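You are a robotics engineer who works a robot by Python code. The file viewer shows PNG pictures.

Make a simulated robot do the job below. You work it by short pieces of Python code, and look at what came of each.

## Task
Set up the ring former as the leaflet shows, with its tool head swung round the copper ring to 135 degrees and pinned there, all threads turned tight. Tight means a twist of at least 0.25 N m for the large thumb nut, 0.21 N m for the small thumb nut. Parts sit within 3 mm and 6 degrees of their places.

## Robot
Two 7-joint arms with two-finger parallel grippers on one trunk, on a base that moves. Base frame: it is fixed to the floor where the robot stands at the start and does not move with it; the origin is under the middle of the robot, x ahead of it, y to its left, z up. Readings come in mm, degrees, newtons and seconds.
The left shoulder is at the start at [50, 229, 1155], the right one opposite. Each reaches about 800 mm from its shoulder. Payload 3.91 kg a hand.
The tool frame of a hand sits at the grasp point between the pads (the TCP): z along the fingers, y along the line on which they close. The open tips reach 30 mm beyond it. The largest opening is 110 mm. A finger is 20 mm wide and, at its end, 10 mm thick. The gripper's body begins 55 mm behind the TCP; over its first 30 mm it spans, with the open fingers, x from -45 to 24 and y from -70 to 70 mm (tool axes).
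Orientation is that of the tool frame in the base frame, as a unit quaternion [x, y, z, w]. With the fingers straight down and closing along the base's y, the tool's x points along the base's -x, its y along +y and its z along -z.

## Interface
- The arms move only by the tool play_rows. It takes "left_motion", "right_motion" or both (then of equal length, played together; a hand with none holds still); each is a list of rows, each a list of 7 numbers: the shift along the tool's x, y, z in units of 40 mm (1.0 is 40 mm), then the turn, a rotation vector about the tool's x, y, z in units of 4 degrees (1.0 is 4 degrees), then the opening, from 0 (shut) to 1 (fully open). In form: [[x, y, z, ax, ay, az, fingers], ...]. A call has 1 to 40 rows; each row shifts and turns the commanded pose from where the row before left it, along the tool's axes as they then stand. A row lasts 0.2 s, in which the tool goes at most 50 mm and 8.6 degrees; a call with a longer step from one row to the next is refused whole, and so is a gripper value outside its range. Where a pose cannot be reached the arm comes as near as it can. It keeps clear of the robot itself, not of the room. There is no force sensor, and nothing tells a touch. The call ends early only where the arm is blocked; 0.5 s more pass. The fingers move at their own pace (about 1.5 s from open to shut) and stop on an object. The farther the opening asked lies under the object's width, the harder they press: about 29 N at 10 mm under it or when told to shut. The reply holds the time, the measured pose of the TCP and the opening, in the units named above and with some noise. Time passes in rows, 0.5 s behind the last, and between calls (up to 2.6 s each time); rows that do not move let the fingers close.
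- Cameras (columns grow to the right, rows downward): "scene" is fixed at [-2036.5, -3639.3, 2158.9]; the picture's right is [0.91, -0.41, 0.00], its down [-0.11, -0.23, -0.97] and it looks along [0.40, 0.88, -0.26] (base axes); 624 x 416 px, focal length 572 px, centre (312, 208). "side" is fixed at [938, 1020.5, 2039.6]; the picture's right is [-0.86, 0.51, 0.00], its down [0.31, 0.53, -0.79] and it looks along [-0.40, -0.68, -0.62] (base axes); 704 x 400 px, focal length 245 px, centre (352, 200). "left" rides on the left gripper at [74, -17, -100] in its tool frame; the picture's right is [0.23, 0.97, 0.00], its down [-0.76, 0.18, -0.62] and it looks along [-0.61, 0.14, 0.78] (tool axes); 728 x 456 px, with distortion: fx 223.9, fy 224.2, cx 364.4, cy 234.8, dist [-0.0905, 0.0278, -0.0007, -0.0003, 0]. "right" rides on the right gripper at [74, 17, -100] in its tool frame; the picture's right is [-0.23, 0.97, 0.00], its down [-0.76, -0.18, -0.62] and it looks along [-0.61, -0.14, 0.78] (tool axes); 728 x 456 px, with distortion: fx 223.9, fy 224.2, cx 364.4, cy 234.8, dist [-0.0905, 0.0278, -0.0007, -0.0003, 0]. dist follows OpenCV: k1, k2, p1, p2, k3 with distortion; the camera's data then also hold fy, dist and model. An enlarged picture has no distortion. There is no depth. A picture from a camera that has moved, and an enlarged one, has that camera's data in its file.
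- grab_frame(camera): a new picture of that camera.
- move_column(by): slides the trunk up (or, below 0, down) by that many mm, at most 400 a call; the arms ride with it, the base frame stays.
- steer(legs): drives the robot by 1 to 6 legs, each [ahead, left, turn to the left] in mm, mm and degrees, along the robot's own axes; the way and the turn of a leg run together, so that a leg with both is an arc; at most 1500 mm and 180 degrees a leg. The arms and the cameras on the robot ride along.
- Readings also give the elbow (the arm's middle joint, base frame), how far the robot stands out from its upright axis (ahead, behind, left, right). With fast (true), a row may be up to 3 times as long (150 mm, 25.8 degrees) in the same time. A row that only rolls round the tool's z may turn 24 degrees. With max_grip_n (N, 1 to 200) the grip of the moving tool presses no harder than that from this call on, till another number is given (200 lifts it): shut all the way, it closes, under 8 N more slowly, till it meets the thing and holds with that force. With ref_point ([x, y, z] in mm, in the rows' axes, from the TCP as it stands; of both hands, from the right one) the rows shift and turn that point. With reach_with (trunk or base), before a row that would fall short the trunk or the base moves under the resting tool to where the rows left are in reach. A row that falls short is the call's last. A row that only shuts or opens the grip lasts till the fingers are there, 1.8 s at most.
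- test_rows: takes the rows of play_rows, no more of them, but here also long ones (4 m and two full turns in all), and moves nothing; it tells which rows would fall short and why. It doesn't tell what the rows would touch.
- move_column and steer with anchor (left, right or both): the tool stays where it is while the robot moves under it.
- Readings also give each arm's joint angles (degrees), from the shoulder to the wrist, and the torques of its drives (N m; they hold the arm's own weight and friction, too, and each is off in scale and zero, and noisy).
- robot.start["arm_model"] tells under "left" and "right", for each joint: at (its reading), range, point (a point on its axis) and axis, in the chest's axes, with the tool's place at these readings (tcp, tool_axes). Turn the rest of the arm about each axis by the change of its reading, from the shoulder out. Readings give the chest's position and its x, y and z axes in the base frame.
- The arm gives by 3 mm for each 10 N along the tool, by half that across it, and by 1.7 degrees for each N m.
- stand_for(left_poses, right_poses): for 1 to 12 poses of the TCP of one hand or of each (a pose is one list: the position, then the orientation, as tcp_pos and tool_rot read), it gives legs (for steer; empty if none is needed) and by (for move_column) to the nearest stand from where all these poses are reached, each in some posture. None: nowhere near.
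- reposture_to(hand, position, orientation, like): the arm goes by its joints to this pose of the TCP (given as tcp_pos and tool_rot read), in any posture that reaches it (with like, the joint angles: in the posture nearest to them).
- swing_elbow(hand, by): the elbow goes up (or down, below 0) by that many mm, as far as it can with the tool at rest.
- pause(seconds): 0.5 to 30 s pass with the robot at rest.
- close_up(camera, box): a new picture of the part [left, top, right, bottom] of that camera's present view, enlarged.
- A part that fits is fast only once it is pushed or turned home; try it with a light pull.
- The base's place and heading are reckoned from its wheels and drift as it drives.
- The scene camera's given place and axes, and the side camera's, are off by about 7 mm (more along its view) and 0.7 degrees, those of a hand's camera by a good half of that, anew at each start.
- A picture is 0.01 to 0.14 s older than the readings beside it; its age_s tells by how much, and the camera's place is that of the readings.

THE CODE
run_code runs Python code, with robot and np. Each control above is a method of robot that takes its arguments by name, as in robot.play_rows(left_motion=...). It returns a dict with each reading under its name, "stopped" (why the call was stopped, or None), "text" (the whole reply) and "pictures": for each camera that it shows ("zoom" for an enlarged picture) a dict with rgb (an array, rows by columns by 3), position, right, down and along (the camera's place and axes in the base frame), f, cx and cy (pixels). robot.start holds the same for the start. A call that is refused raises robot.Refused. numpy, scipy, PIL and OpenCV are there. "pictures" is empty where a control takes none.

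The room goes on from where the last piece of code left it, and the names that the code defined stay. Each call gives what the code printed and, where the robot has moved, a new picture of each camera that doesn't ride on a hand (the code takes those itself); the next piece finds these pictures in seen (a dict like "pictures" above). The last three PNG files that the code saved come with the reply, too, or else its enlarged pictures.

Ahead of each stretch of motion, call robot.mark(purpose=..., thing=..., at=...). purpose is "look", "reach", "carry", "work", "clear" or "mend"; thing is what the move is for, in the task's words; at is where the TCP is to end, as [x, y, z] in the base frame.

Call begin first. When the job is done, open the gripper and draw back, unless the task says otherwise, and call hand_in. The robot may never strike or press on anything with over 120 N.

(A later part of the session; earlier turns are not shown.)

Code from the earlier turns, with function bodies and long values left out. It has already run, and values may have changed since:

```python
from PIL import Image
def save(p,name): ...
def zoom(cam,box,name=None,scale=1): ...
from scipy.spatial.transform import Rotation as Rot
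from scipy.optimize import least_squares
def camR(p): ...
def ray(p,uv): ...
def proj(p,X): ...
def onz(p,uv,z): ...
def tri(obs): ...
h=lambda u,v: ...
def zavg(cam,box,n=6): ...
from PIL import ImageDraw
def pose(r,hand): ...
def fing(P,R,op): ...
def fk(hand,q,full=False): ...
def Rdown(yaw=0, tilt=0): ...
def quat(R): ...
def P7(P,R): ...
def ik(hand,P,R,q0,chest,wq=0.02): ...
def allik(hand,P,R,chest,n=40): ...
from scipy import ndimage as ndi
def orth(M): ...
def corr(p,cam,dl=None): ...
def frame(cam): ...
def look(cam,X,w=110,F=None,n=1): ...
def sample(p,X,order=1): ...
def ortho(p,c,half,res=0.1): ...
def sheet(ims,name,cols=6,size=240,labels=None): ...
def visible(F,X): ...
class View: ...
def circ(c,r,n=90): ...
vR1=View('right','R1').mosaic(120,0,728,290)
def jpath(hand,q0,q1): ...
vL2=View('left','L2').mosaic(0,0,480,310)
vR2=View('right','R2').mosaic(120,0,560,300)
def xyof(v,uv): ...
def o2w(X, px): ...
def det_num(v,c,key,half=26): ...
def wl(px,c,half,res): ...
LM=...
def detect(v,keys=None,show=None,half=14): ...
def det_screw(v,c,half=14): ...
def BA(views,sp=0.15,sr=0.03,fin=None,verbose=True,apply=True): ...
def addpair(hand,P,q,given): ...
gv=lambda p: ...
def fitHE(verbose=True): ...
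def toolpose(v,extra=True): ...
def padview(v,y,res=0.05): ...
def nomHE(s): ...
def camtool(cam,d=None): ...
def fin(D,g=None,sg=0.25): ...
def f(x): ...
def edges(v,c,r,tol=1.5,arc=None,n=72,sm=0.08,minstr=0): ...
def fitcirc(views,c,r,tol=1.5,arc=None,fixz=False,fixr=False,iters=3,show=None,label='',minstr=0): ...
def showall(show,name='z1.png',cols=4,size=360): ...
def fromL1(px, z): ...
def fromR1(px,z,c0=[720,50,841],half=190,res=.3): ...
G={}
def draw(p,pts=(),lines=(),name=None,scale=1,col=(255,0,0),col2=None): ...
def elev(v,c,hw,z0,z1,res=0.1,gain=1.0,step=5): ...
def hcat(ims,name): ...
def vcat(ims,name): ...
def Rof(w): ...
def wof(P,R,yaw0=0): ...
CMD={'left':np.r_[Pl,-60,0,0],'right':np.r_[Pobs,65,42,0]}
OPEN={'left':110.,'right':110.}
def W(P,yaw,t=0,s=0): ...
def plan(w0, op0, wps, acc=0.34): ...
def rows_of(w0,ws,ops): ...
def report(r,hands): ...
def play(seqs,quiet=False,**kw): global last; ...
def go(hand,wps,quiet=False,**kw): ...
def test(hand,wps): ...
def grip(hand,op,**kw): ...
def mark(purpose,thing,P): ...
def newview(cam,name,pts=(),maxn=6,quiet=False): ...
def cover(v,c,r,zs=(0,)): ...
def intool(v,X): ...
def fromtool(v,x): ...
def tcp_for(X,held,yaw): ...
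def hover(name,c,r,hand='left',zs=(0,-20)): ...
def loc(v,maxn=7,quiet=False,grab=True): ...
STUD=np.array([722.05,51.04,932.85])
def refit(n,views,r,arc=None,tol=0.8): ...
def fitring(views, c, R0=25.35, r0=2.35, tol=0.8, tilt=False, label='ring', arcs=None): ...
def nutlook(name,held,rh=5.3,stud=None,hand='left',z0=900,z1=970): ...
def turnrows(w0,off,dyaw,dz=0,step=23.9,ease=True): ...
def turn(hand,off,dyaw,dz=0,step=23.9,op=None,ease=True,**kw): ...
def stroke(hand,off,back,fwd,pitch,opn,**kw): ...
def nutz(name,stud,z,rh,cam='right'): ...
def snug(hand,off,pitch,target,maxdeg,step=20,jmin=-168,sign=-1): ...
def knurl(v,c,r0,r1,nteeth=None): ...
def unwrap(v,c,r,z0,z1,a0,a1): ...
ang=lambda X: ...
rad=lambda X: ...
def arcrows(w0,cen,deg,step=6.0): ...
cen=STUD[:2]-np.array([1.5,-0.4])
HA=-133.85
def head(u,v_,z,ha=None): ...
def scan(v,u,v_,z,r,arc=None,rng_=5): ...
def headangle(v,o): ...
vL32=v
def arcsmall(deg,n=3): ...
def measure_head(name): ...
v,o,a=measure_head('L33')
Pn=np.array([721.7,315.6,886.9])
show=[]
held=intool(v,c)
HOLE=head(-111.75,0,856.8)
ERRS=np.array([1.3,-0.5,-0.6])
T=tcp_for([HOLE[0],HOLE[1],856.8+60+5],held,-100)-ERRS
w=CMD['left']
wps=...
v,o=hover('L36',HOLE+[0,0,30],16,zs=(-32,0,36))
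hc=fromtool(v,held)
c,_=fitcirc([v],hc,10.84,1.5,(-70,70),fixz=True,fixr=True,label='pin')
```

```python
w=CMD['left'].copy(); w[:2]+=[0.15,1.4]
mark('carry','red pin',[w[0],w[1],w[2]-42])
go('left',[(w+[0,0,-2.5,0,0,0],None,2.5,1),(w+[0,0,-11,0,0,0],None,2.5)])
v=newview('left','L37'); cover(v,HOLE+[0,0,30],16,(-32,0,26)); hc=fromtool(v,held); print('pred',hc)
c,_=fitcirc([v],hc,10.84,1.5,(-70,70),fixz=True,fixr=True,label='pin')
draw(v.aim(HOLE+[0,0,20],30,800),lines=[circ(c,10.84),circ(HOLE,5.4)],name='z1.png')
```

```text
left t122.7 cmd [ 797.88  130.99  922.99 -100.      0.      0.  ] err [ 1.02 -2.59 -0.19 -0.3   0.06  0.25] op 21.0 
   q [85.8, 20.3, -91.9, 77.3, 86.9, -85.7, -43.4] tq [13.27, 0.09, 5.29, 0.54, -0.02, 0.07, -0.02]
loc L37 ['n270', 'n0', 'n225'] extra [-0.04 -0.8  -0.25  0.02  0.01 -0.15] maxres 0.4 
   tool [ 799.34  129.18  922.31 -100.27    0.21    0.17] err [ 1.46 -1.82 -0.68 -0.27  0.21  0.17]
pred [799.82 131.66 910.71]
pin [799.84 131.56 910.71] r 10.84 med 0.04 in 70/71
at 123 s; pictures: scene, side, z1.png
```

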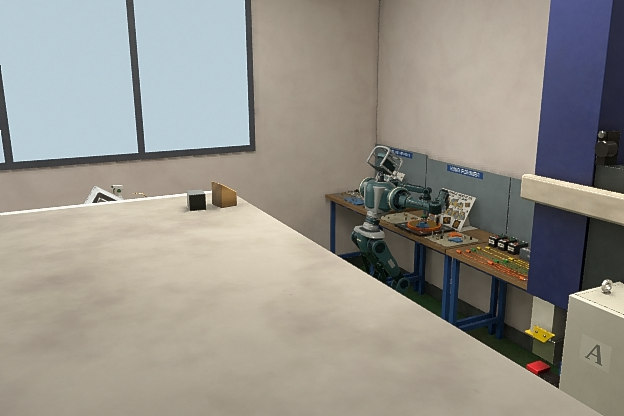

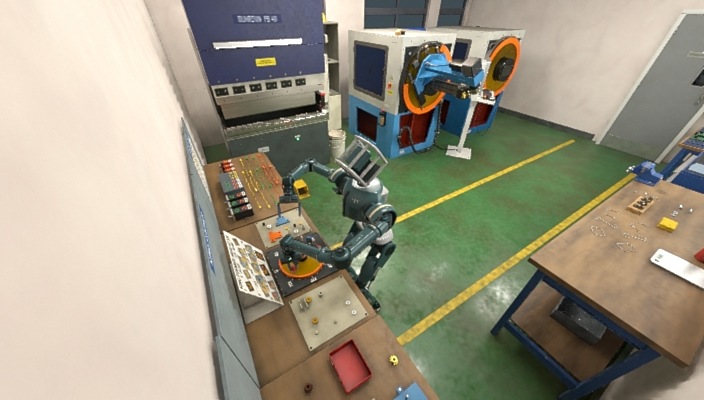

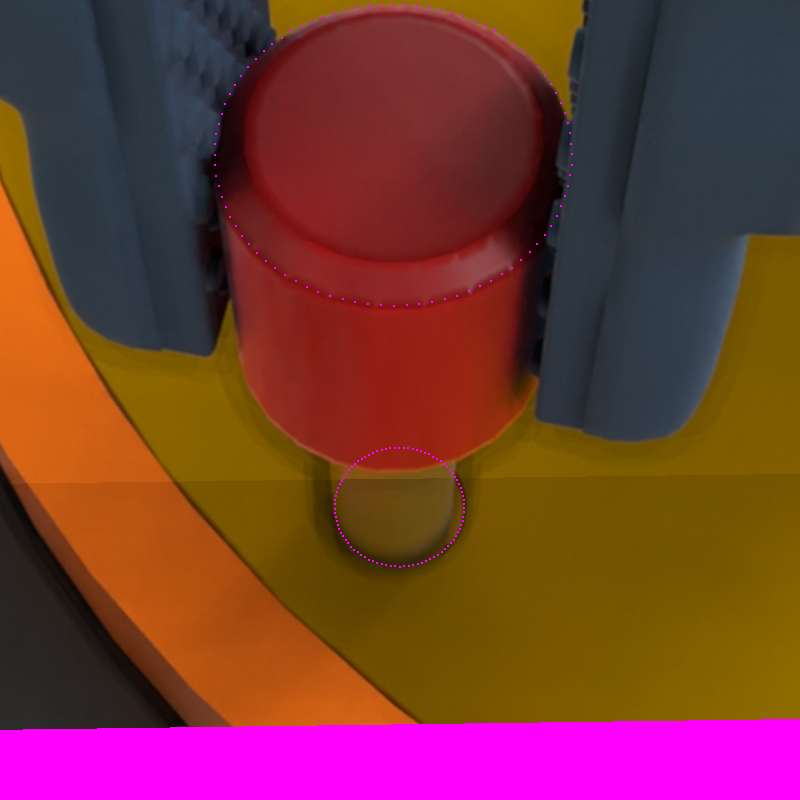

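```python
w=CMD['left'].copy(); w[0]-=0.2
r=go('left',[(w+[0,0,-17,0,0,0],None,5)])
if r['left_tcp_pos'][2]-CMD['left'][2]<2.0:
    r=go('left',[(w+[0,0,-31.2,0,0,0],None,5)])
v,o=hover('L38',HOLE+[0,0,12],18,zs=(-12,16))
hc=fromtool(v,held); print('pred',hc)
c,_=fitcirc([v],hc,10.84,1.5,(-70,70),fixz=True,fixr=True,label='pin')
hcat([draw(v.aim(HOLE+[0,0,12],30,800),lines=[circ(c,10.84),circ(HOLE,10.9)]),elev(o,HOLE,20,835,915)],'z1.png')
```

```text
left t124.0 cmd [ 797.68  130.99  905.99 -100.      0.      0.  ] err [ 0.72 -2.59 -0.19 -0.3   0.15  0.18] op 21.0 
   q [84.2, 20.0, -92.5, 76.7, 85.6, -84.2, -43.4] tq [13.49, -0.04, 5.47, 1.61, -0.04, 0.07, 0.01]
left t124.9 cmd [ 797.68  130.99  891.79 -100.      0.      0.  ] err [ 2.32 -1.69  4.71 -0.3   0.06  0.25] op 21.0 
   q [84.2, 19.8, -94.4, 76.2, 86.2, -82.4, -43.7] tq [11.52, 0.18, 3.96, 0.82, -0.19, 0.23, 0.03]
loc L38 ['n270', 'n0', 'n225'] extra [ 0.77 -0.1  -0.37  0.   -0.   -0.01] maxres 0.2 
   tool [ 799.19  129.3   894.43 -100.23    0.11    0.18] err [ 1.51 -1.69  2.64 -0.23  0.11  0.18]
loc L38o ['n90', 't4', 'n45', 'n180', 'n0', 'n225'] extra [-1.32 -2.08 -0.66  0.   -0.06  0.01] maxres 0.5 
   tool [ 697.1  -161.86 1049.99   64.86   42.1     0.07] err [ 0.18 -0.16 -0.21 -0.14  0.1   0.07]
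pred [799.67 131.81 882.83]
pin [799.71 131.71 882.83] r 10.84 med 0.03 in 66/72
at 125 s; pictures: scene, side, z1.png
```

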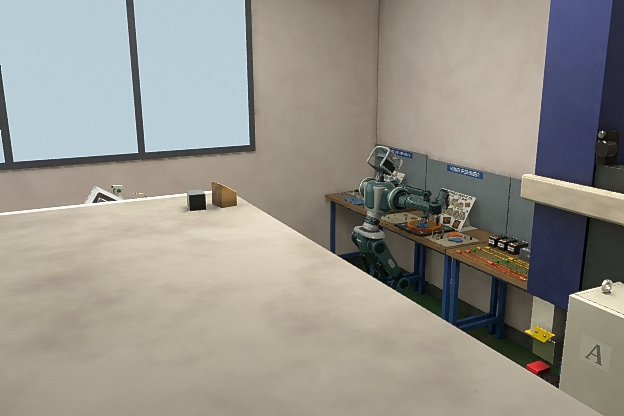

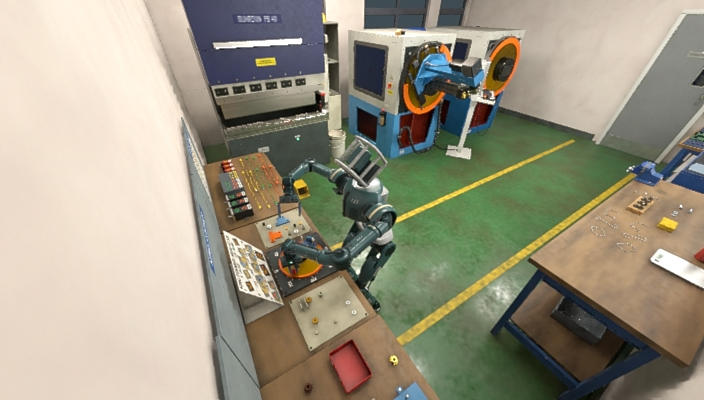

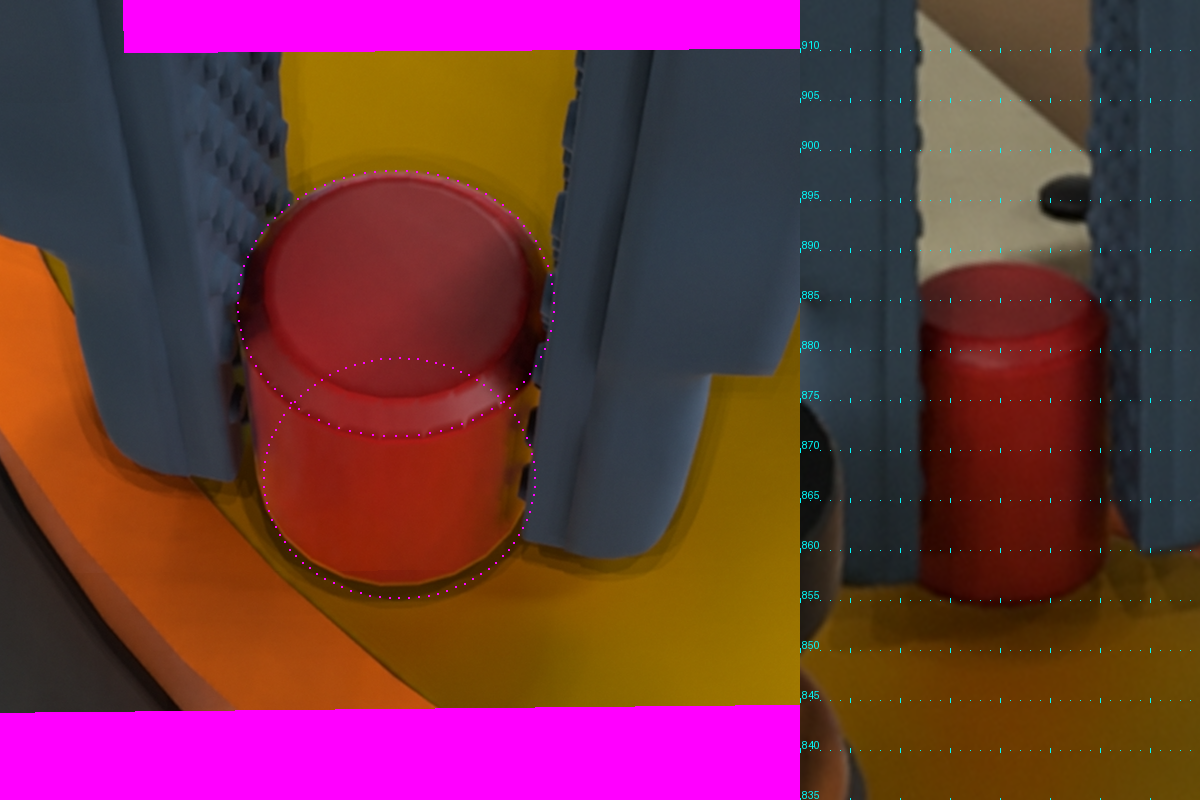

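```python
def planeview(v,A,B,z0,z1,res=0.1,gain=1.5):
    A=np.array(A,float);B=np.array(B,float); L=np.linalg.norm(B-A); s=np.arange(0,L,res)/L; zs=z1-np.arange(0,z1-z0,res)-res/2
    X=np.zeros((len(zs),len(s),3)); X[...,:2]=A+s[None,:,None]*(B-A); X[...,2]=zs[:,None]
    im=Image.fromarray(np.clip(v.samp(X)*gain,0,255).astype(np.uint8)); d=ImageDraw.Draw(im)
    for z in np.arange(np.ceil(z0),z1,1):
        y=(z1-z)/res; d.line([0,y,12 if z%5 else 30,y],fill=(0,255,255))
        if z%5==0: d.text((32,y-5),'%d'%z,fill=(0,255,255))
    return im
a=np.radians(1.15); ex=np.array([np.cos(a),np.sin(a)]); ey=np.array([-ex[1],ex[0]])
hcat([planeview(vR2,STUD[:2]-172*ey+60*ex,STUD[:2]-172*ey+120*ex,810,850),planeview(vL2,STUD[:2]+172*ey-100*ex,STUD[:2]+172*ey-160*ex,810,850)],'z1.png')
```

```text
at 125 s; pictures: z1.png
```

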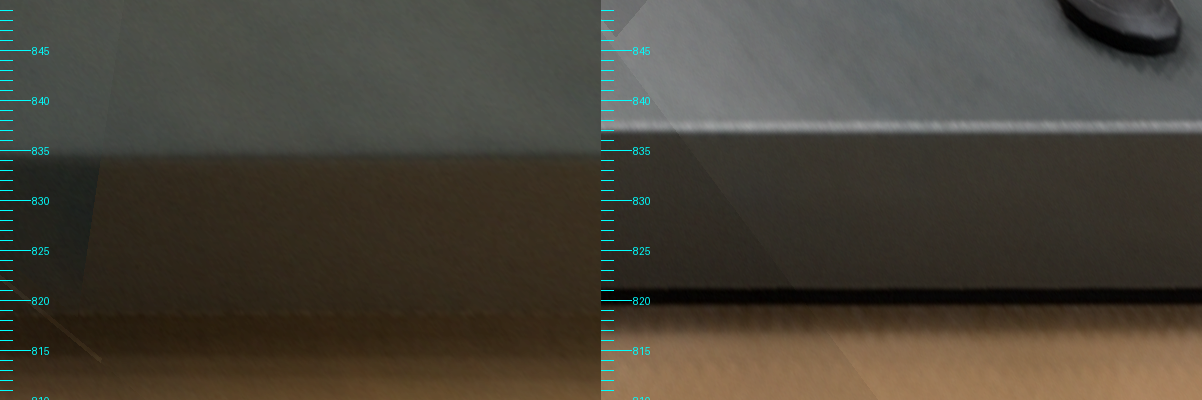

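```python
vL32.obs.pop('n270',None); loc(vL32,grab=False)
def r1t(px,z): return fromR1(px,z,[720,-300,830],170,.28)
def l32(px,z):
    X=wl(px,[740,-290,838],170,.28); o_,_=vL32.pose(); d=X-o_; return o_+d*(z-o_[2])/d[2]
def tri2(p1,p2):
    A=np.zeros((3,3));b=np.zeros(3)
    for vv,X in ((vR1,r1t(p1,840)),(vL32,l32(p2,840))):
        o_,_=vv.pose(); d=(X-o_)/np.linalg.norm(X-o_); M=np.eye(3)-np.outer(d,d); A+=M; b+=M@o_
    return np.linalg.solve(A,b)
show=[]
for n,p1,p2,r_,arc in [('b1',(760,436),(765,532),4.6,None),('b2',(756,699),(762,790),4.6,None),('b3',(958,510),(959,603),5.4,None),('b4',(956,631),(958,722),5.4,None),('o1',(265,176),(276,272),4.6,None),
     ('bwA',(498,593),(512,686),12.5,(-80,80)),('roB',(259,755),(289,875),5.5,None),('spB',(508,793),(546,936),8.7,(-80,80))]:
    G[n]=fitcirc([vR1,vL32],tri2(p1,p2),r_,1.2,arc,show=show,label=n)
for n,p2,r_ in [('o2',(531,295),4.6),('o3',(328,470),5.4),('o4',(444,481),5.4)]:
    G[n]=fitcirc([vL32],l32(p2,G['o1'][0][2]),r_,1.0,None,fixz=True,label=n)
G['bwB']=fitcirc([vR1],r1t((506,958),G['bwA'][0][2]),G['bwA'][1],1.0,(-80,80),fixz=True,label='bwB')
G['axA']=fitcirc([vR1,vL32],tri2((340,535),(451,833)),3.5,1.2,None,show=show,label='axA')
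showall(show,'z1.png',6,240)
```

```text
loc L32 ['n45', 'n0', 't4', 'n90'] extra [ 0.21 -0.41  0.26 -0.01 -0.07  0.03] maxres 1.9 
   tool [ 799.72  -18.82  918.81 -189.61    0.31   -0.09] err [ 2.57  2.62 -1.49 -0.01  0.31 -0.09]
b1 [ 761.2  -332.28  839.22] r 4.65 med 0.08 in 112/144
b2 [ 689.39 -331.47  839.14] r 4.65 med 0.05 in 140/144
b3 [ 741.07 -386.46  839.22] r 5.45 med 0.05 in 130/144
b4 [ 708.11 -386.02  839.17] r 5.43 med 0.05 in 129/143
o1 [ 833.51 -198.54  837.01] r 4.67 med 0.07 in 119/143
bwA [ 718.62 -261.    840.44] r 11.44 med 0.05 in 114/131
roB [ 672.4  -193.07  844.57] r 5.30 med 0.05 in 97/129
spB [ 661.07 -257.26  848.9 ] r 8.73 med 0.05 in 141/144
o2 [ 826.81 -270.29  837.01] r 4.76 med 0.03 in 69/72
o3 [ 777.5  -212.99  837.01] r 5.49 med 0.03 in 69/72
o4 [ 774.44 -245.8   837.01] r 5.52 med 0.03 in 71/72
bwB [ 618.5  -262.82  840.44] r 11.98 med 0.04 in 67/72
axA [ 717.98 -196.85  876.  ] r 3.57 med 0.10 in 59/98
at 125 s; pictures: z1.png
```

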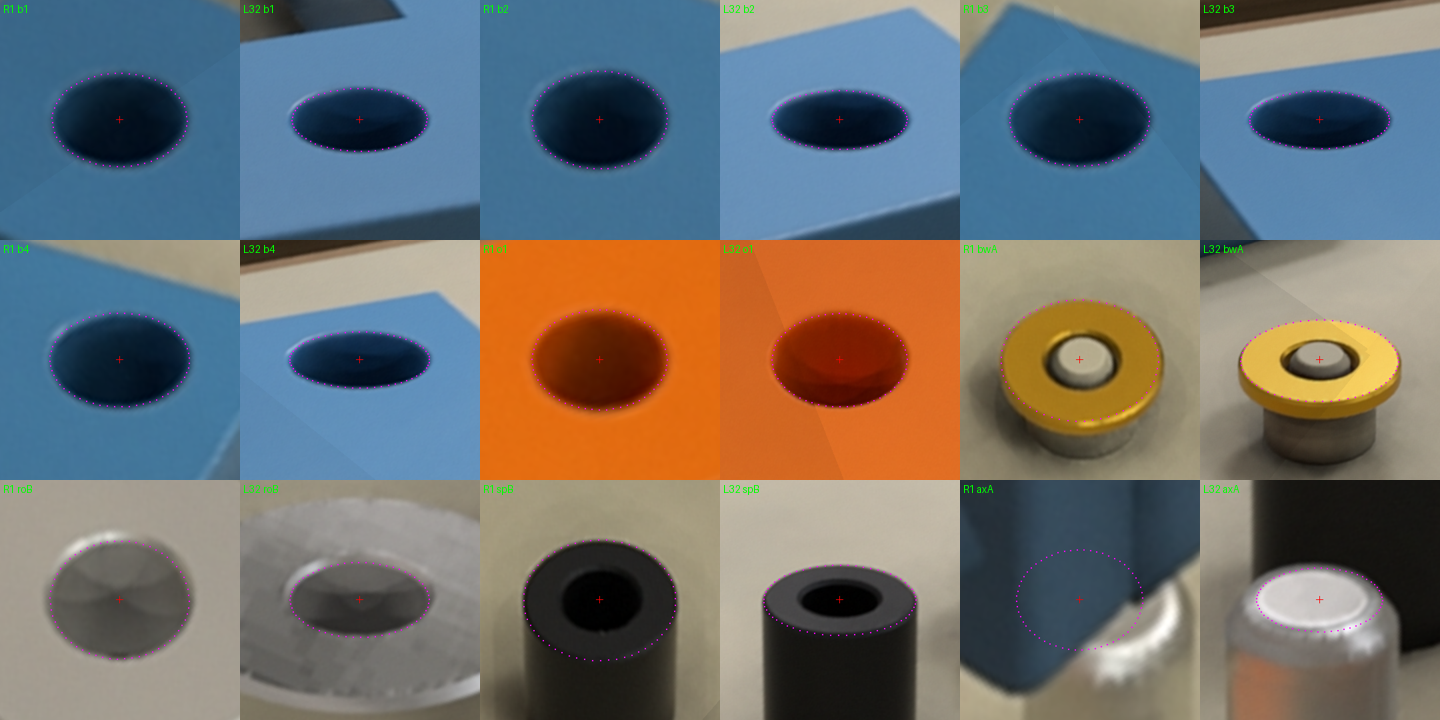

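```python
w=CMD['left'].copy(); w[2]+=2.0
mark('clear','red pin',w); play({'left':([w,w],[0,38])},quiet=True)
RLo=Rdown(-80,46); PLo=np.array([560,285,1060.])-RLo@np.array([73.7,-16.7,-100.]); print(PLo)
wl_=[(W([w[0],w[1],985],-100),None,30,40),(W(PLo,-80,46),None,40)]
bm=(G['b1'][0]+G['b2'][0])/2; bd=(G['b3'][0]+G['b4'][0])/2-bm; print(np.linalg.norm(bd)); bd/=np.linalg.norm(bd)
d12=G['b1'][0]-G['b2'][0]; byaw=np.degrees(np.arctan2(d12[1],d12[0]))-90; print(byaw,np.degrees(np.arctan2(bd[1],bd[0])))
Tg=bm+bd*28.5; T=np.r_[Tg[:2],859.5]-np.array([0.6,-0.2,-0.7])
wr=[(W([T[0],T[1],945],byaw),72,45,30),(W(T,byaw),None,18)]
test('left',wl_); test('right',wr)
mark('reach','blue plate',T)
play({'left':plan(CMD['left'],OPEN['left'],wl_),'right':plan(CMD['right'],OPEN['right'],wr)})
LM['t3']=np.r_[(LM['t2']+LM['t4']-LM['t1'])[:2],LM['t1'][2]]
v=newview('right','R40'); v.mosaic(60,0,728,300)
o=newview('left','R40o'); cover(o,[680,10,900],75,(-30,35)); cover(o,HOLE+[0,0,15],20)
draw(v.aim(bm+bd*20,75,1000),lines=[circ(*G[k]) for k in ('b1','b2','b3','b4')],name='z1.png')
draw(o.aim([680,10,900],90,1100),name='z2.png'); draw(o.full(),name='z3.png',scale=1.5)
```

```text
[ 597.83  166.64 1043.55]
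54.36861282032935
-90.64522096137894 -90.74313415613396
13 every row is in reach
27 every row is in reach
left t131.6 cmd [ 597.83  166.64 1043.55  -80.     46.      0.  ] err [ 1.87 -1.54 -0.45 -0.14 -0.23 -0.11] op 37.6 
   q [78.8, 70.7, -73.3, 138.2, 104.2, -52.4, -16.6] tq [6.87, 1.79, 4.38, 0.57, 0.21, 0.7, 0.03]
right t131.6 cmd [ 724.32 -360.17  860.2   -90.65    0.      0.  ] err [ 0.58  0.97 -0.4  -0.    0.16  0.  ] op 72.4 
   q [67.8, 68.4, -80.5, 91.6, 81.5, -79.1, 114.1] tq [8.94, 4.15, 5.46, -0.26, -0.09, 0.16, -0.35]
loc R40 [] extra [0. 0. 0. 0. 0. 0.] maxres 0.0 
   tool [ 727.36 -360.41  860.17  -90.7     0.13   -0.02] err [ 3.03 -0.24 -0.03 -0.06  0.13 -0.02]
loc R40o ['n180', 'n135', 't1'] extra [ 1.43 -0.58 -0.2   0.02 -0.05  0.02] maxres 0.7 
   tool [ 599.4   165.57 1041.7   -80.03   45.9    -0.21] err [ 1.57 -1.07 -1.85 -0.03 -0.1  -0.21]
at 132 s; pictures: scene, side, z1.png, z2.png, z3.png
```

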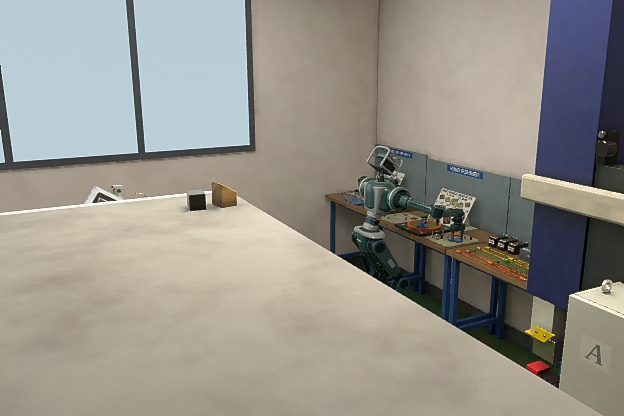

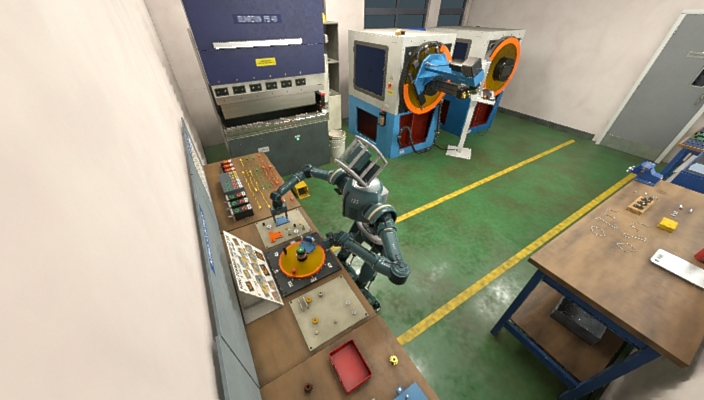

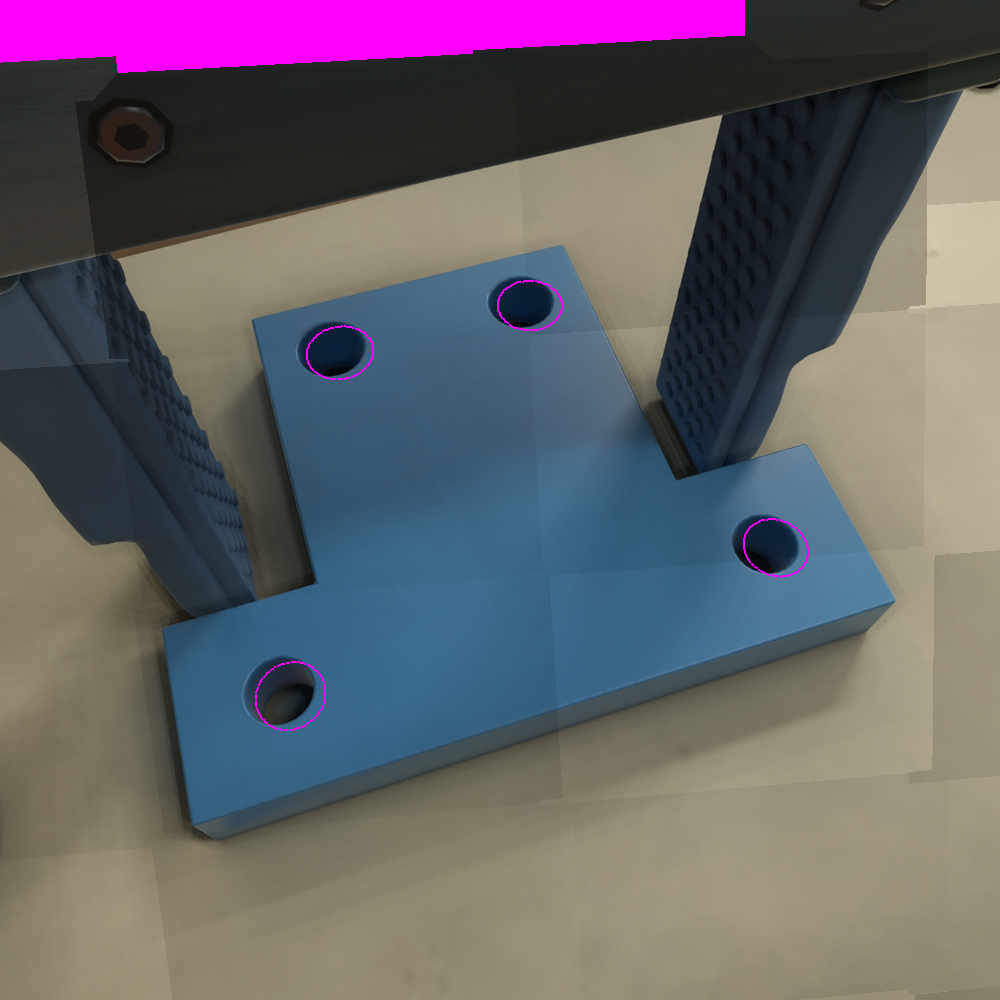

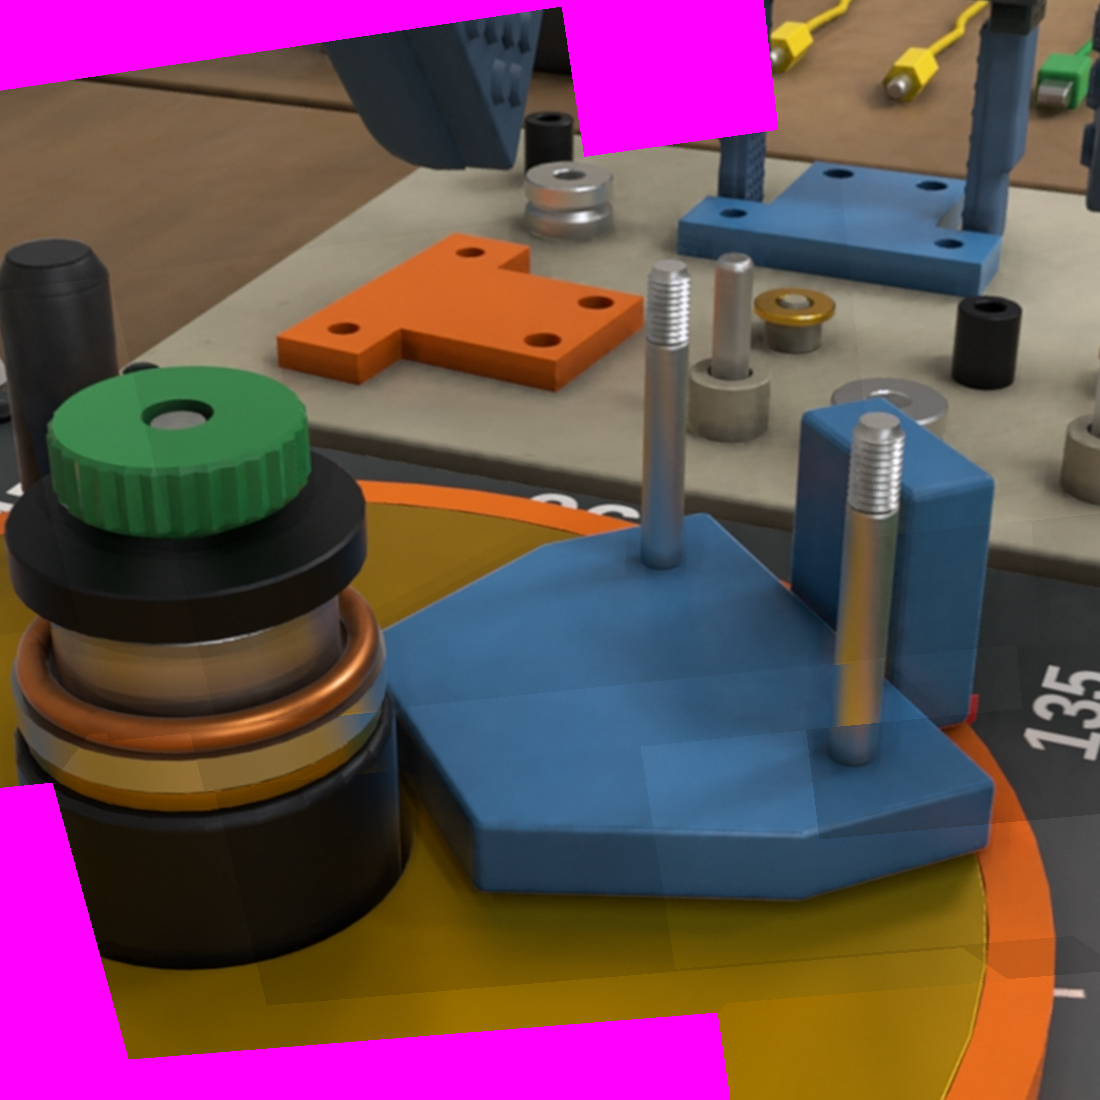

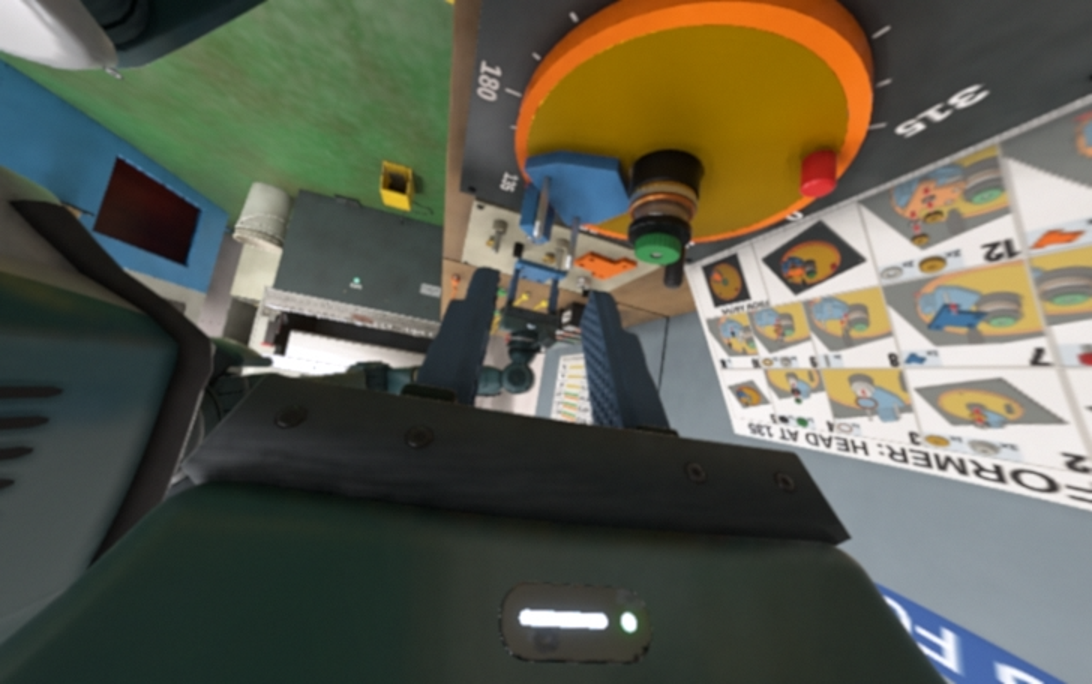

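```python
o.mosaic(450,90,728,320)
g=np.linspace(0.55,0.85,700); g2=np.linspace(0.08,0.72,1100)
TL,TR,BR=np.array([1040,283,1075.]),np.array([1046,-135,1077.]),np.array([902,-137,826.])
X=TL+g[None,:,None]*(TR-TL)+g2[:,None,None]*(BR-TR)
Image.fromarray(o.samp(X)).save('z1.png')
def findcirc(v,c,r,arc=None,search=3.5,label='',show=None,fixr=True):
    c=np.array(c,float); res=0.1; half=r+search+1; im,X=v.ortho(c,half,res); bad=ndi.binary_dilation((im[...,0]==255)&(im[...,1]==0),iterations=6)
    f=im.astype(float); gx=ndi.gaussian_filter(f,(1.5,1.5,0),order=(0,1,0)); gy=ndi.gaussian_filter(f,(1.5,1.5,0),order=(1,0,0)); gx[bad]=0; gy[bad]=0
    o_,_=v.pose(); a0=np.arctan2(c[1]-o_[1],c[0]-o_[0]); t=a0+np.radians(np.linspace(*(arc or (0,355)),60)); n=im.shape[0]; m=int(search/res); S=0
    for a in t:
        dr,dc=-np.cos(a),-np.sin(a); r0=int(round(n/2-0.5+dr*r/res)); c0=int(round(n/2-0.5+dc*r/res))
        gg=np.linalg.norm(gy[r0-m:r0+m+1,c0-m:c0+m+1]*dr+gx[r0-m:r0+m+1,c0-m:c0+m+1]*dc,axis=2); S=S+np.minimum(gg,4.0)
    i,j=np.unravel_index(np.argmax(S),S.shape); c1=c+[-(i-m)*res,-(j-m)*res,0]; sc=S.max()/60
    try:
        c2,r2=fitcirc([v],c1,r,0.5,arc,fixz=True,fixr=fixr,label=label,show=show,iters=2)
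        E=edges(v,c2,r2,0.5,arc); q=(np.abs(np.hypot(*(E-c2)[:,:2].T)-r2)<0.15).sum()/72
    except Exception: return c1,0
    return c2,(q if sc>1.2 else 0)
CL={}   # round marks: centre, radius, arc
CL['cstud']=(STUD.copy(),4.0,(-100,100))
CL['handle']=(head(0,105.83,923.6),8.18,(-110,110))
CL['stA']=(head(97.9,36,930.9),3.05,(-110,110)); CL['stB']=(head(97.9,-36,930.9),3.05,(-110,110))
CL['nuthole']=(np.r_[STUD[:2],934.2],5.3,(-80,80))
show=[]
for k,(c,r_,arc) in CL.items():
    o.add(c); c2,q=findcirc(o,c,r_,arc,1.5,show=show,label=k); print(k,c2-c,q)
showall(show,'z2.png',5,280)
```

```text
cstud [721.69  51.27 932.85] r 4.00 med 0.03 in 66/72
cstud [-0.36  0.23  0.  ] 0.9166666666666666
handle [797.44 -21.39 923.6 ] r 8.18 med 0.07 in 50/65
handle [-0.93  0.89  0.  ] 0.6666666666666666
stA [679.91 -43.79 930.9 ] r 3.05 med 0.10 in 45/72
stA [-0.27  0.71  0.  ] 0.6666666666666666
stB [628.22   5.9  930.9 ] r 3.05 med 0.06 in 70/72
stB [-0.04  0.52  0.  ] 0.9444444444444444
nuthole [721.67  51.37 934.2 ] r 5.30 med 0.04 in 66/72
nuthole [-0.38  0.33  0.  ] 0.9027777777777778
at 132 s; pictures: z1.png, z2.png
```

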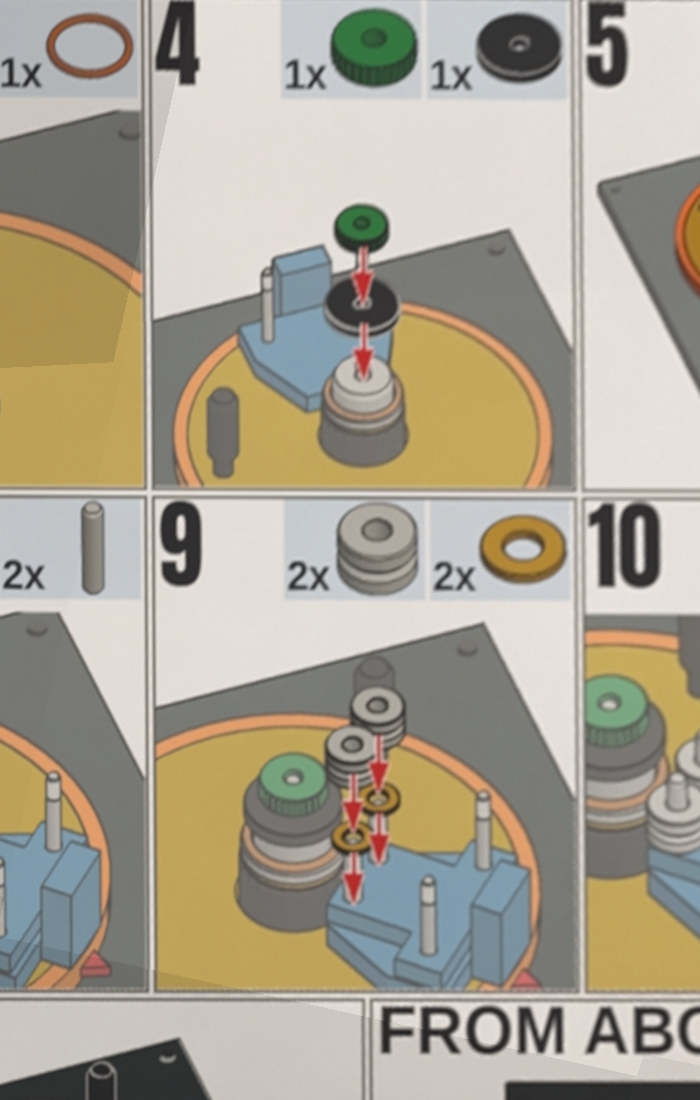

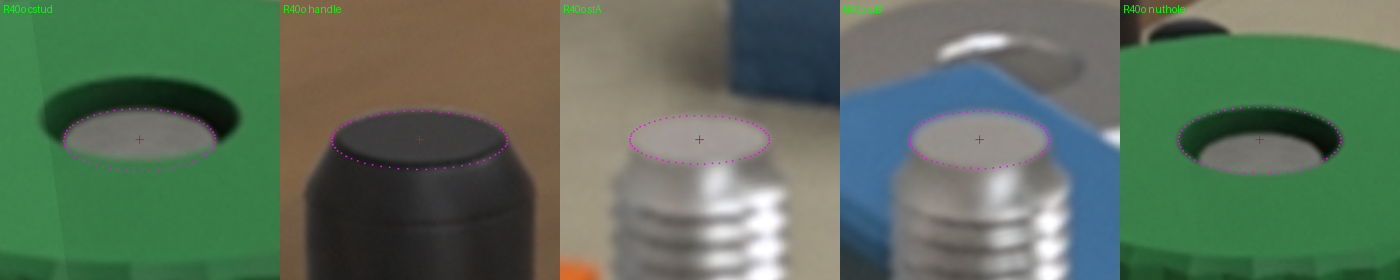

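```python
def inview(v,X,margin=0):
    F=v.full(); c=camR(F)@(X-F['position'])
    if c[2]<20 or np.hypot(c[0],c[1])/c[2]>2.2: return None
    u,w=proj(F,X)[0]
    if 10<u<718 and 10<w<(262+(u-364)*(0.14 if v.cam=='left' else -0.14))+12+margin and (F['position'][2]-X[2])/np.linalg.norm(c)>0.27: return np.linalg.norm(c)
def mpos(k): return LM[k] if k in LM else CL[k][0]
def loc(v,maxn=7,quiet=False,grab=True):
    if grab:
        cand=sorted((inview(v,mpos(k)),k) for k in list(LM)+list(CL) if inview(v,mpos(k)))
        for _,k in cand:
            if len(v.obs)>=maxn: break
            v.add(mpos(k),108)
            if k in LM: detect(v,[k],half=10)
            else:
                c,r_,arc=CL[k]; c2,q=findcirc(v,c,r_,arc,3.5)
                if q>0.6: v.obs[k]=v.xy(c2)
    def res(e,keys):
        o,C=v.pose(None,e); r=[]
        for k in keys:
            c=(mpos(k)-o)@C; d=np.r_[v.obs[k],1]; r+=list(np.cross(c,d/np.linalg.norm(d))/((0.04 if k in LM else 0.07)+0.0002*np.linalg.norm(c)))
        return np.r_[r,e[:3]/0.9,e[3:]/0.05]
    keys=[k for k in v.obs if k in LM or k in CL]; drop=[]
    while True:
        s=least_squares(res,np.zeros(6),args=(keys,))
        if len(keys)<2 or s.cost<6+1.5*len(keys): break
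        cs=[least_squares(res,np.zeros(6),args=([x for x in keys if x!=k],)).cost for k in keys]; k=keys[int(np.argmin(cs))]
        if s.cost-min(cs)<5: break
        keys.remove(k); drop.append(k); v.obs.pop(k)
    v.extra=s.x
    if not hasattr(v,'cmd'): v.cmd=CMD[v.cam].copy()
    P,R=toolpose(v); v.w=wof(P,R,v.cmd[3])
    if not quiet: print('loc',v.name,keys,'drop',drop,'cost %.1f'%s.cost,'extra',s.x,'\n   tool',v.w,'err',v.w-v.cmd)
    return v
CL.pop('cstud'); CL.pop('handle')
for k in ('o2','o3','o4'): G[k]=fitcirc([vL32],G[k][0],G[k][1],0.6,None,fixz=True)
mark('carry','blue plate',CMD['right']); grip('right',0,max_grip_n=29)
v=newview('right','R41'); cover(v,bm+bd*25,55)
hs=[]
for k in ('b1','b2','b3','b4'):
    c,q=findcirc(v,G[k][0],G[k][1],(90,270),4,label=k); hs.append(c)
PL=np.array([[0,35.9],[0,-35.9],[54.4,16.5],[54.4,-16.5]])   # along the stem, to the left
def rigid(views,hs,model,rads,arc=(90,270),tilt=False,z=None):
    # fit a plate pose (x,y,z,yaw[,tilts]) to hole edges
    hs=np.array(hs); m=model-model.mean(0); d=hs[:,:2]-hs[:,:2].mean(0); th=np.arctan2((m[:,0]*d[:,1]-m[:,1]*d[:,0]).sum(),(m*d).sum())
    R2=np.array([[np.cos(th),-np.sin(th)],[np.sin(th),np.cos(th)]]); x=np.r_[hs[:,:2].mean(0)-R2@model.mean(0),hs[:,2].mean(),np.degrees(th),0,0]
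    def cen(x):
        Rm=Rot.from_euler('z',x[3],degrees=True)*Rot.from_rotvec(np.radians([x[4],x[5],0])); return x[:3]+Rm.apply(np.c_[model,np.zeros(len(model))]),Rm.apply([0,0,1.])
    for it in range(3):
        C,_=cen(x); E=[(vv.pose()[0],i,edges(vv,C[i],rads[i],0.7 if it==0 else 0.35,arc,minstr=0.3)) for vv in views for i in range(len(model))]
        def res(y):
            C,n=cen(y); out=[]
            for o_,i,Pw in E:
                if len(Pw)<20: continue
                d=Pw-o_; Q=o_+d*(((C[i]-o_)@n)/(d@n))[:,None]; out.append(np.linalg.norm(Q-C[i],axis=1)-rads[i]-y[6])
            return np.r_[np.concatenate(out),y[4:6]*(0.05 if tilt else 20),y[6]*2,0 if z is None else (y[2]-z)*20]
        s=least_squares(res,np.r_[x,0],loss='cauchy',f_scale=0.08); x=s.x[:6]
    e=np.abs(s.fun[:-4]); print('plate',x,'dr %.2f'%s.x[6],'med %.2f'%np.median(e),(e<.15).sum(),len(e)); return x,cen(x)[0]
RB=[4.65,4.65,5.43,5.43]
x,C=rigid([v],hs,PL,RB); heldP=np.array([intool(v,c) for c in C]); print(heldP)
draw(v.aim(bm+bd*20,65,1000),lines=[circ(c,r_) for c,r_ in zip(C,RB)],name='z1.png')
```

```text
right t132.7 cmd [ 724.32 -360.17  860.2   -90.65    0.      0.  ] err [ 0.28  0.87 -0.5  -0.    0.16  0.  ] op 55.8 
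   q [67.7, 68.5, -80.5, 91.7, 81.4, -79.1, 114.1] tq [9.43, 4.07, 5.63, 0.02, -0.05, 0.33, -0.32]
loc R41 [] drop [] cost 0.0 extra [0. 0. 0. 0. 0. 0.] 
   tool [ 727.01 -360.55  860.    -90.7     0.15   -0.05] err [ 2.68 -0.38 -0.2  -0.05  0.15 -0.05]
b1 [ 763.14 -333.44  839.22] r 4.65 med 0.02 in 60/72
b2 [ 691.28 -332.65  839.14] r 4.65 med 0.02 in 69/72
b3 [ 743.06 -387.61  839.22] r 5.45 med 0.02 in 65/72
b4 [ 710.15 -387.22  839.17] r 5.43 med 0.02 in 63/72
plate [ 727.24 -333.02  839.53  -90.68    0.      0.24] dr 0.10 med 0.03 279 281
[[ 27.59  35.81  20.37]
 [ 27.57 -35.99  20.44]
 [-26.81  16.43  20.76]
 [-26.82 -16.57  20.79]]
at 133 s; pictures: scene, side, z1.png
```

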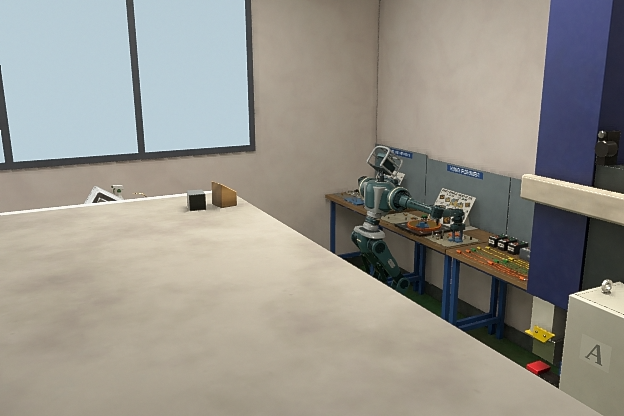

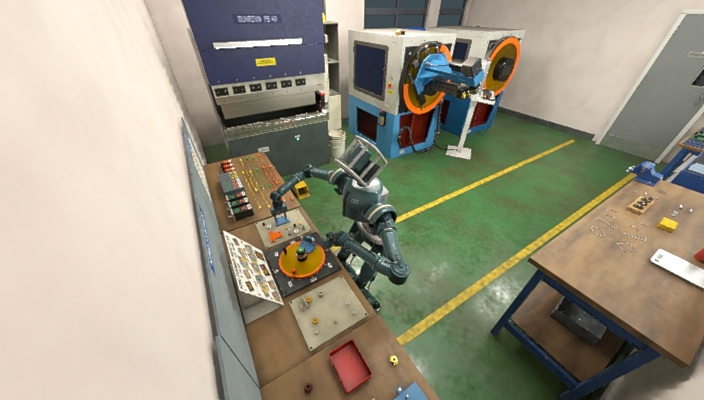

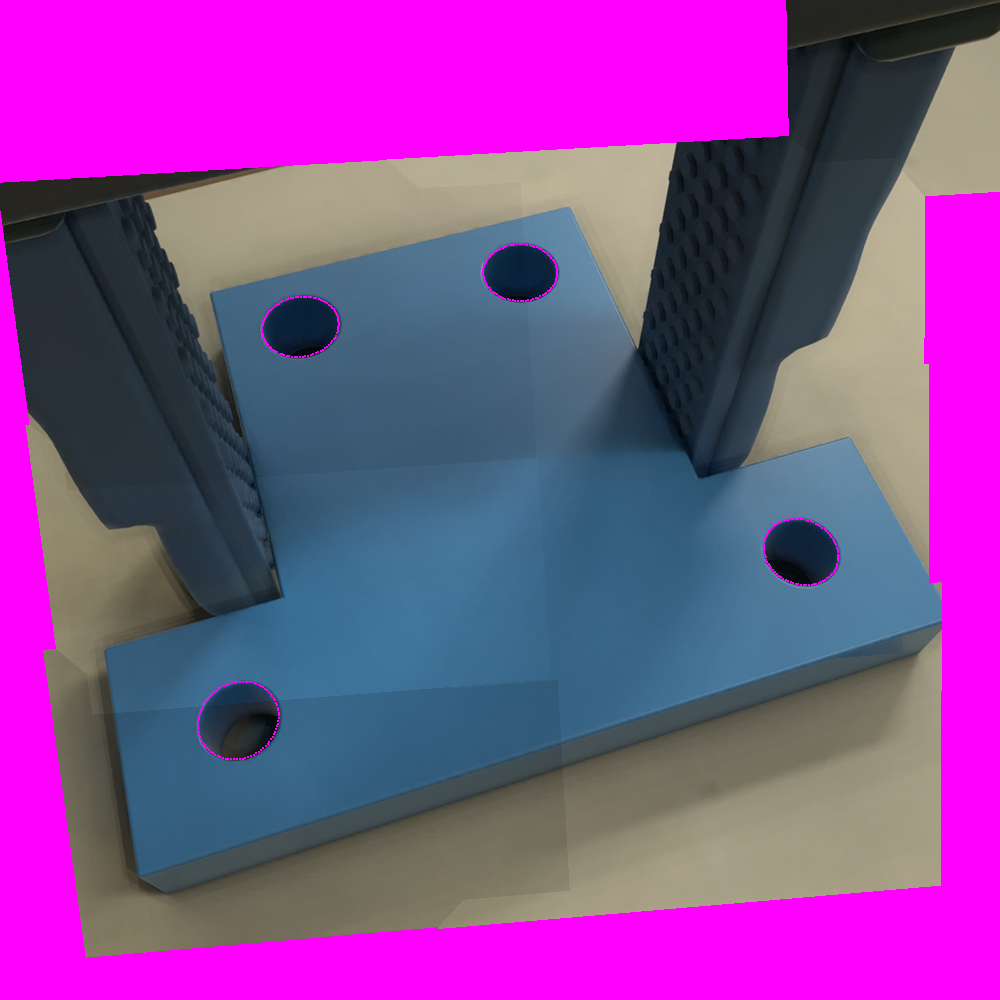

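```python
YH=HA+180
hm=heldP[:2].mean(0); ERRR=np.array([1.2,0,-0.4])
T=tcp_for(head(97.9,0,930.9+12+4.5),hm,YH)-ERRR; w=CMD['right']; print(T)
wps=[(W([w[0],w[1],950],w[3]),None,28,50),(W([T[0]+8,T[1]-60,995],YH-12),None,45,40),(W([T[0],T[1],995],YH),None,35,15),(W(T,YH),None,10)]
test('right',wps)
mark('carry','blue plate',T); go('right',wps)
CL_all=dict(CL); CL.pop('stA'); CL.pop('stB')
def platelook(name,heldP,rads,zs=(0,)):
    v=newview('right',name); Cp=np.array([fromtool(v,h_) for h_ in heldP])
    for c in Cp: cover(v,c,8,zs)
    o=newview('left',name+'o'); cover(o,Cp.mean(0),55,(0,-30))
    x,C=rigid([v],Cp,PL,rads); print(np.array([intool(v,c) for c in C])-heldP)
    x2,C2=rigid([v,o],Cp,PL,rads,tilt=True)
    return v,o,x,C,x2,C2
v,o,x,C,x2,C2=platelook('R42',heldP,RB)
SA,SB=CL_all['stA'][0],CL_all['stB'][0]; print(C[:2],SB,SA)
hcat([draw(q.aim(head(85,0,935),60,750),lines=[circ(c,r_) for c,r_ in zip(C2,RB)]+[circ(SA,3),circ(SB,3)]) for q in (v,o)],'z1.png')
```

```text
[672.07   0.39 968.2 ]
25 every row is in reach
right t138.2 cmd [672.07   0.39 968.2   46.15   0.     0.  ] err [-0.87  0.01  0.5  -0.25 -0.04 -0.11] op 55.8 
   q [82.6, 25.0, -81.1, 107.7, 85.3, -97.7, 36.2] tq [13.75, -0.64, 6.95, 0.15, 0.01, 0.01, -0.26]
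loc R42 ['n135', 'n180', 'n90', 'n225', 'n45', 't4'] drop [] cost 3.8 extra [-0.65 -1.14 -0.89  0.   -0.01 -0.03] 
   tool [672.49   0.81 967.36  45.85  -0.19  -0.06] err [ 0.42  0.42 -0.85 -0.3  -0.19 -0.06]
loc R42o ['nuthole', 'n180', 'n135', 't1'] drop [] cost 3.3 extra [ 1.46 -0.42 -0.65  0.01 -0.04  0.04] 
   tool [ 599.64  165.9  1041.92  -80.03   45.91   -0.18] err [ 1.81 -0.74 -1.63 -0.03 -0.09 -0.18]
plate [653.38 -19.11 946.48  45.92  -0.     0.25] dr -0.08 med 0.03 274 288
[[-0.02 -0.06  0.57]
 [-0.08 -0.06  0.57]
 [-0.04 -0.01  0.25]
 [-0.07 -0.01  0.25]]
plate [653.29 -19.16 946.57  45.92  -0.04   0.2 ] dr -0.09 med 0.05 430 502
[[627.6    5.87 946.48]
 [679.17 -44.09 946.48]] [628.27   5.38 930.9 ] [680.19 -44.5  930.9 ]
at 138 s; pictures: scene, side, z1.png
```

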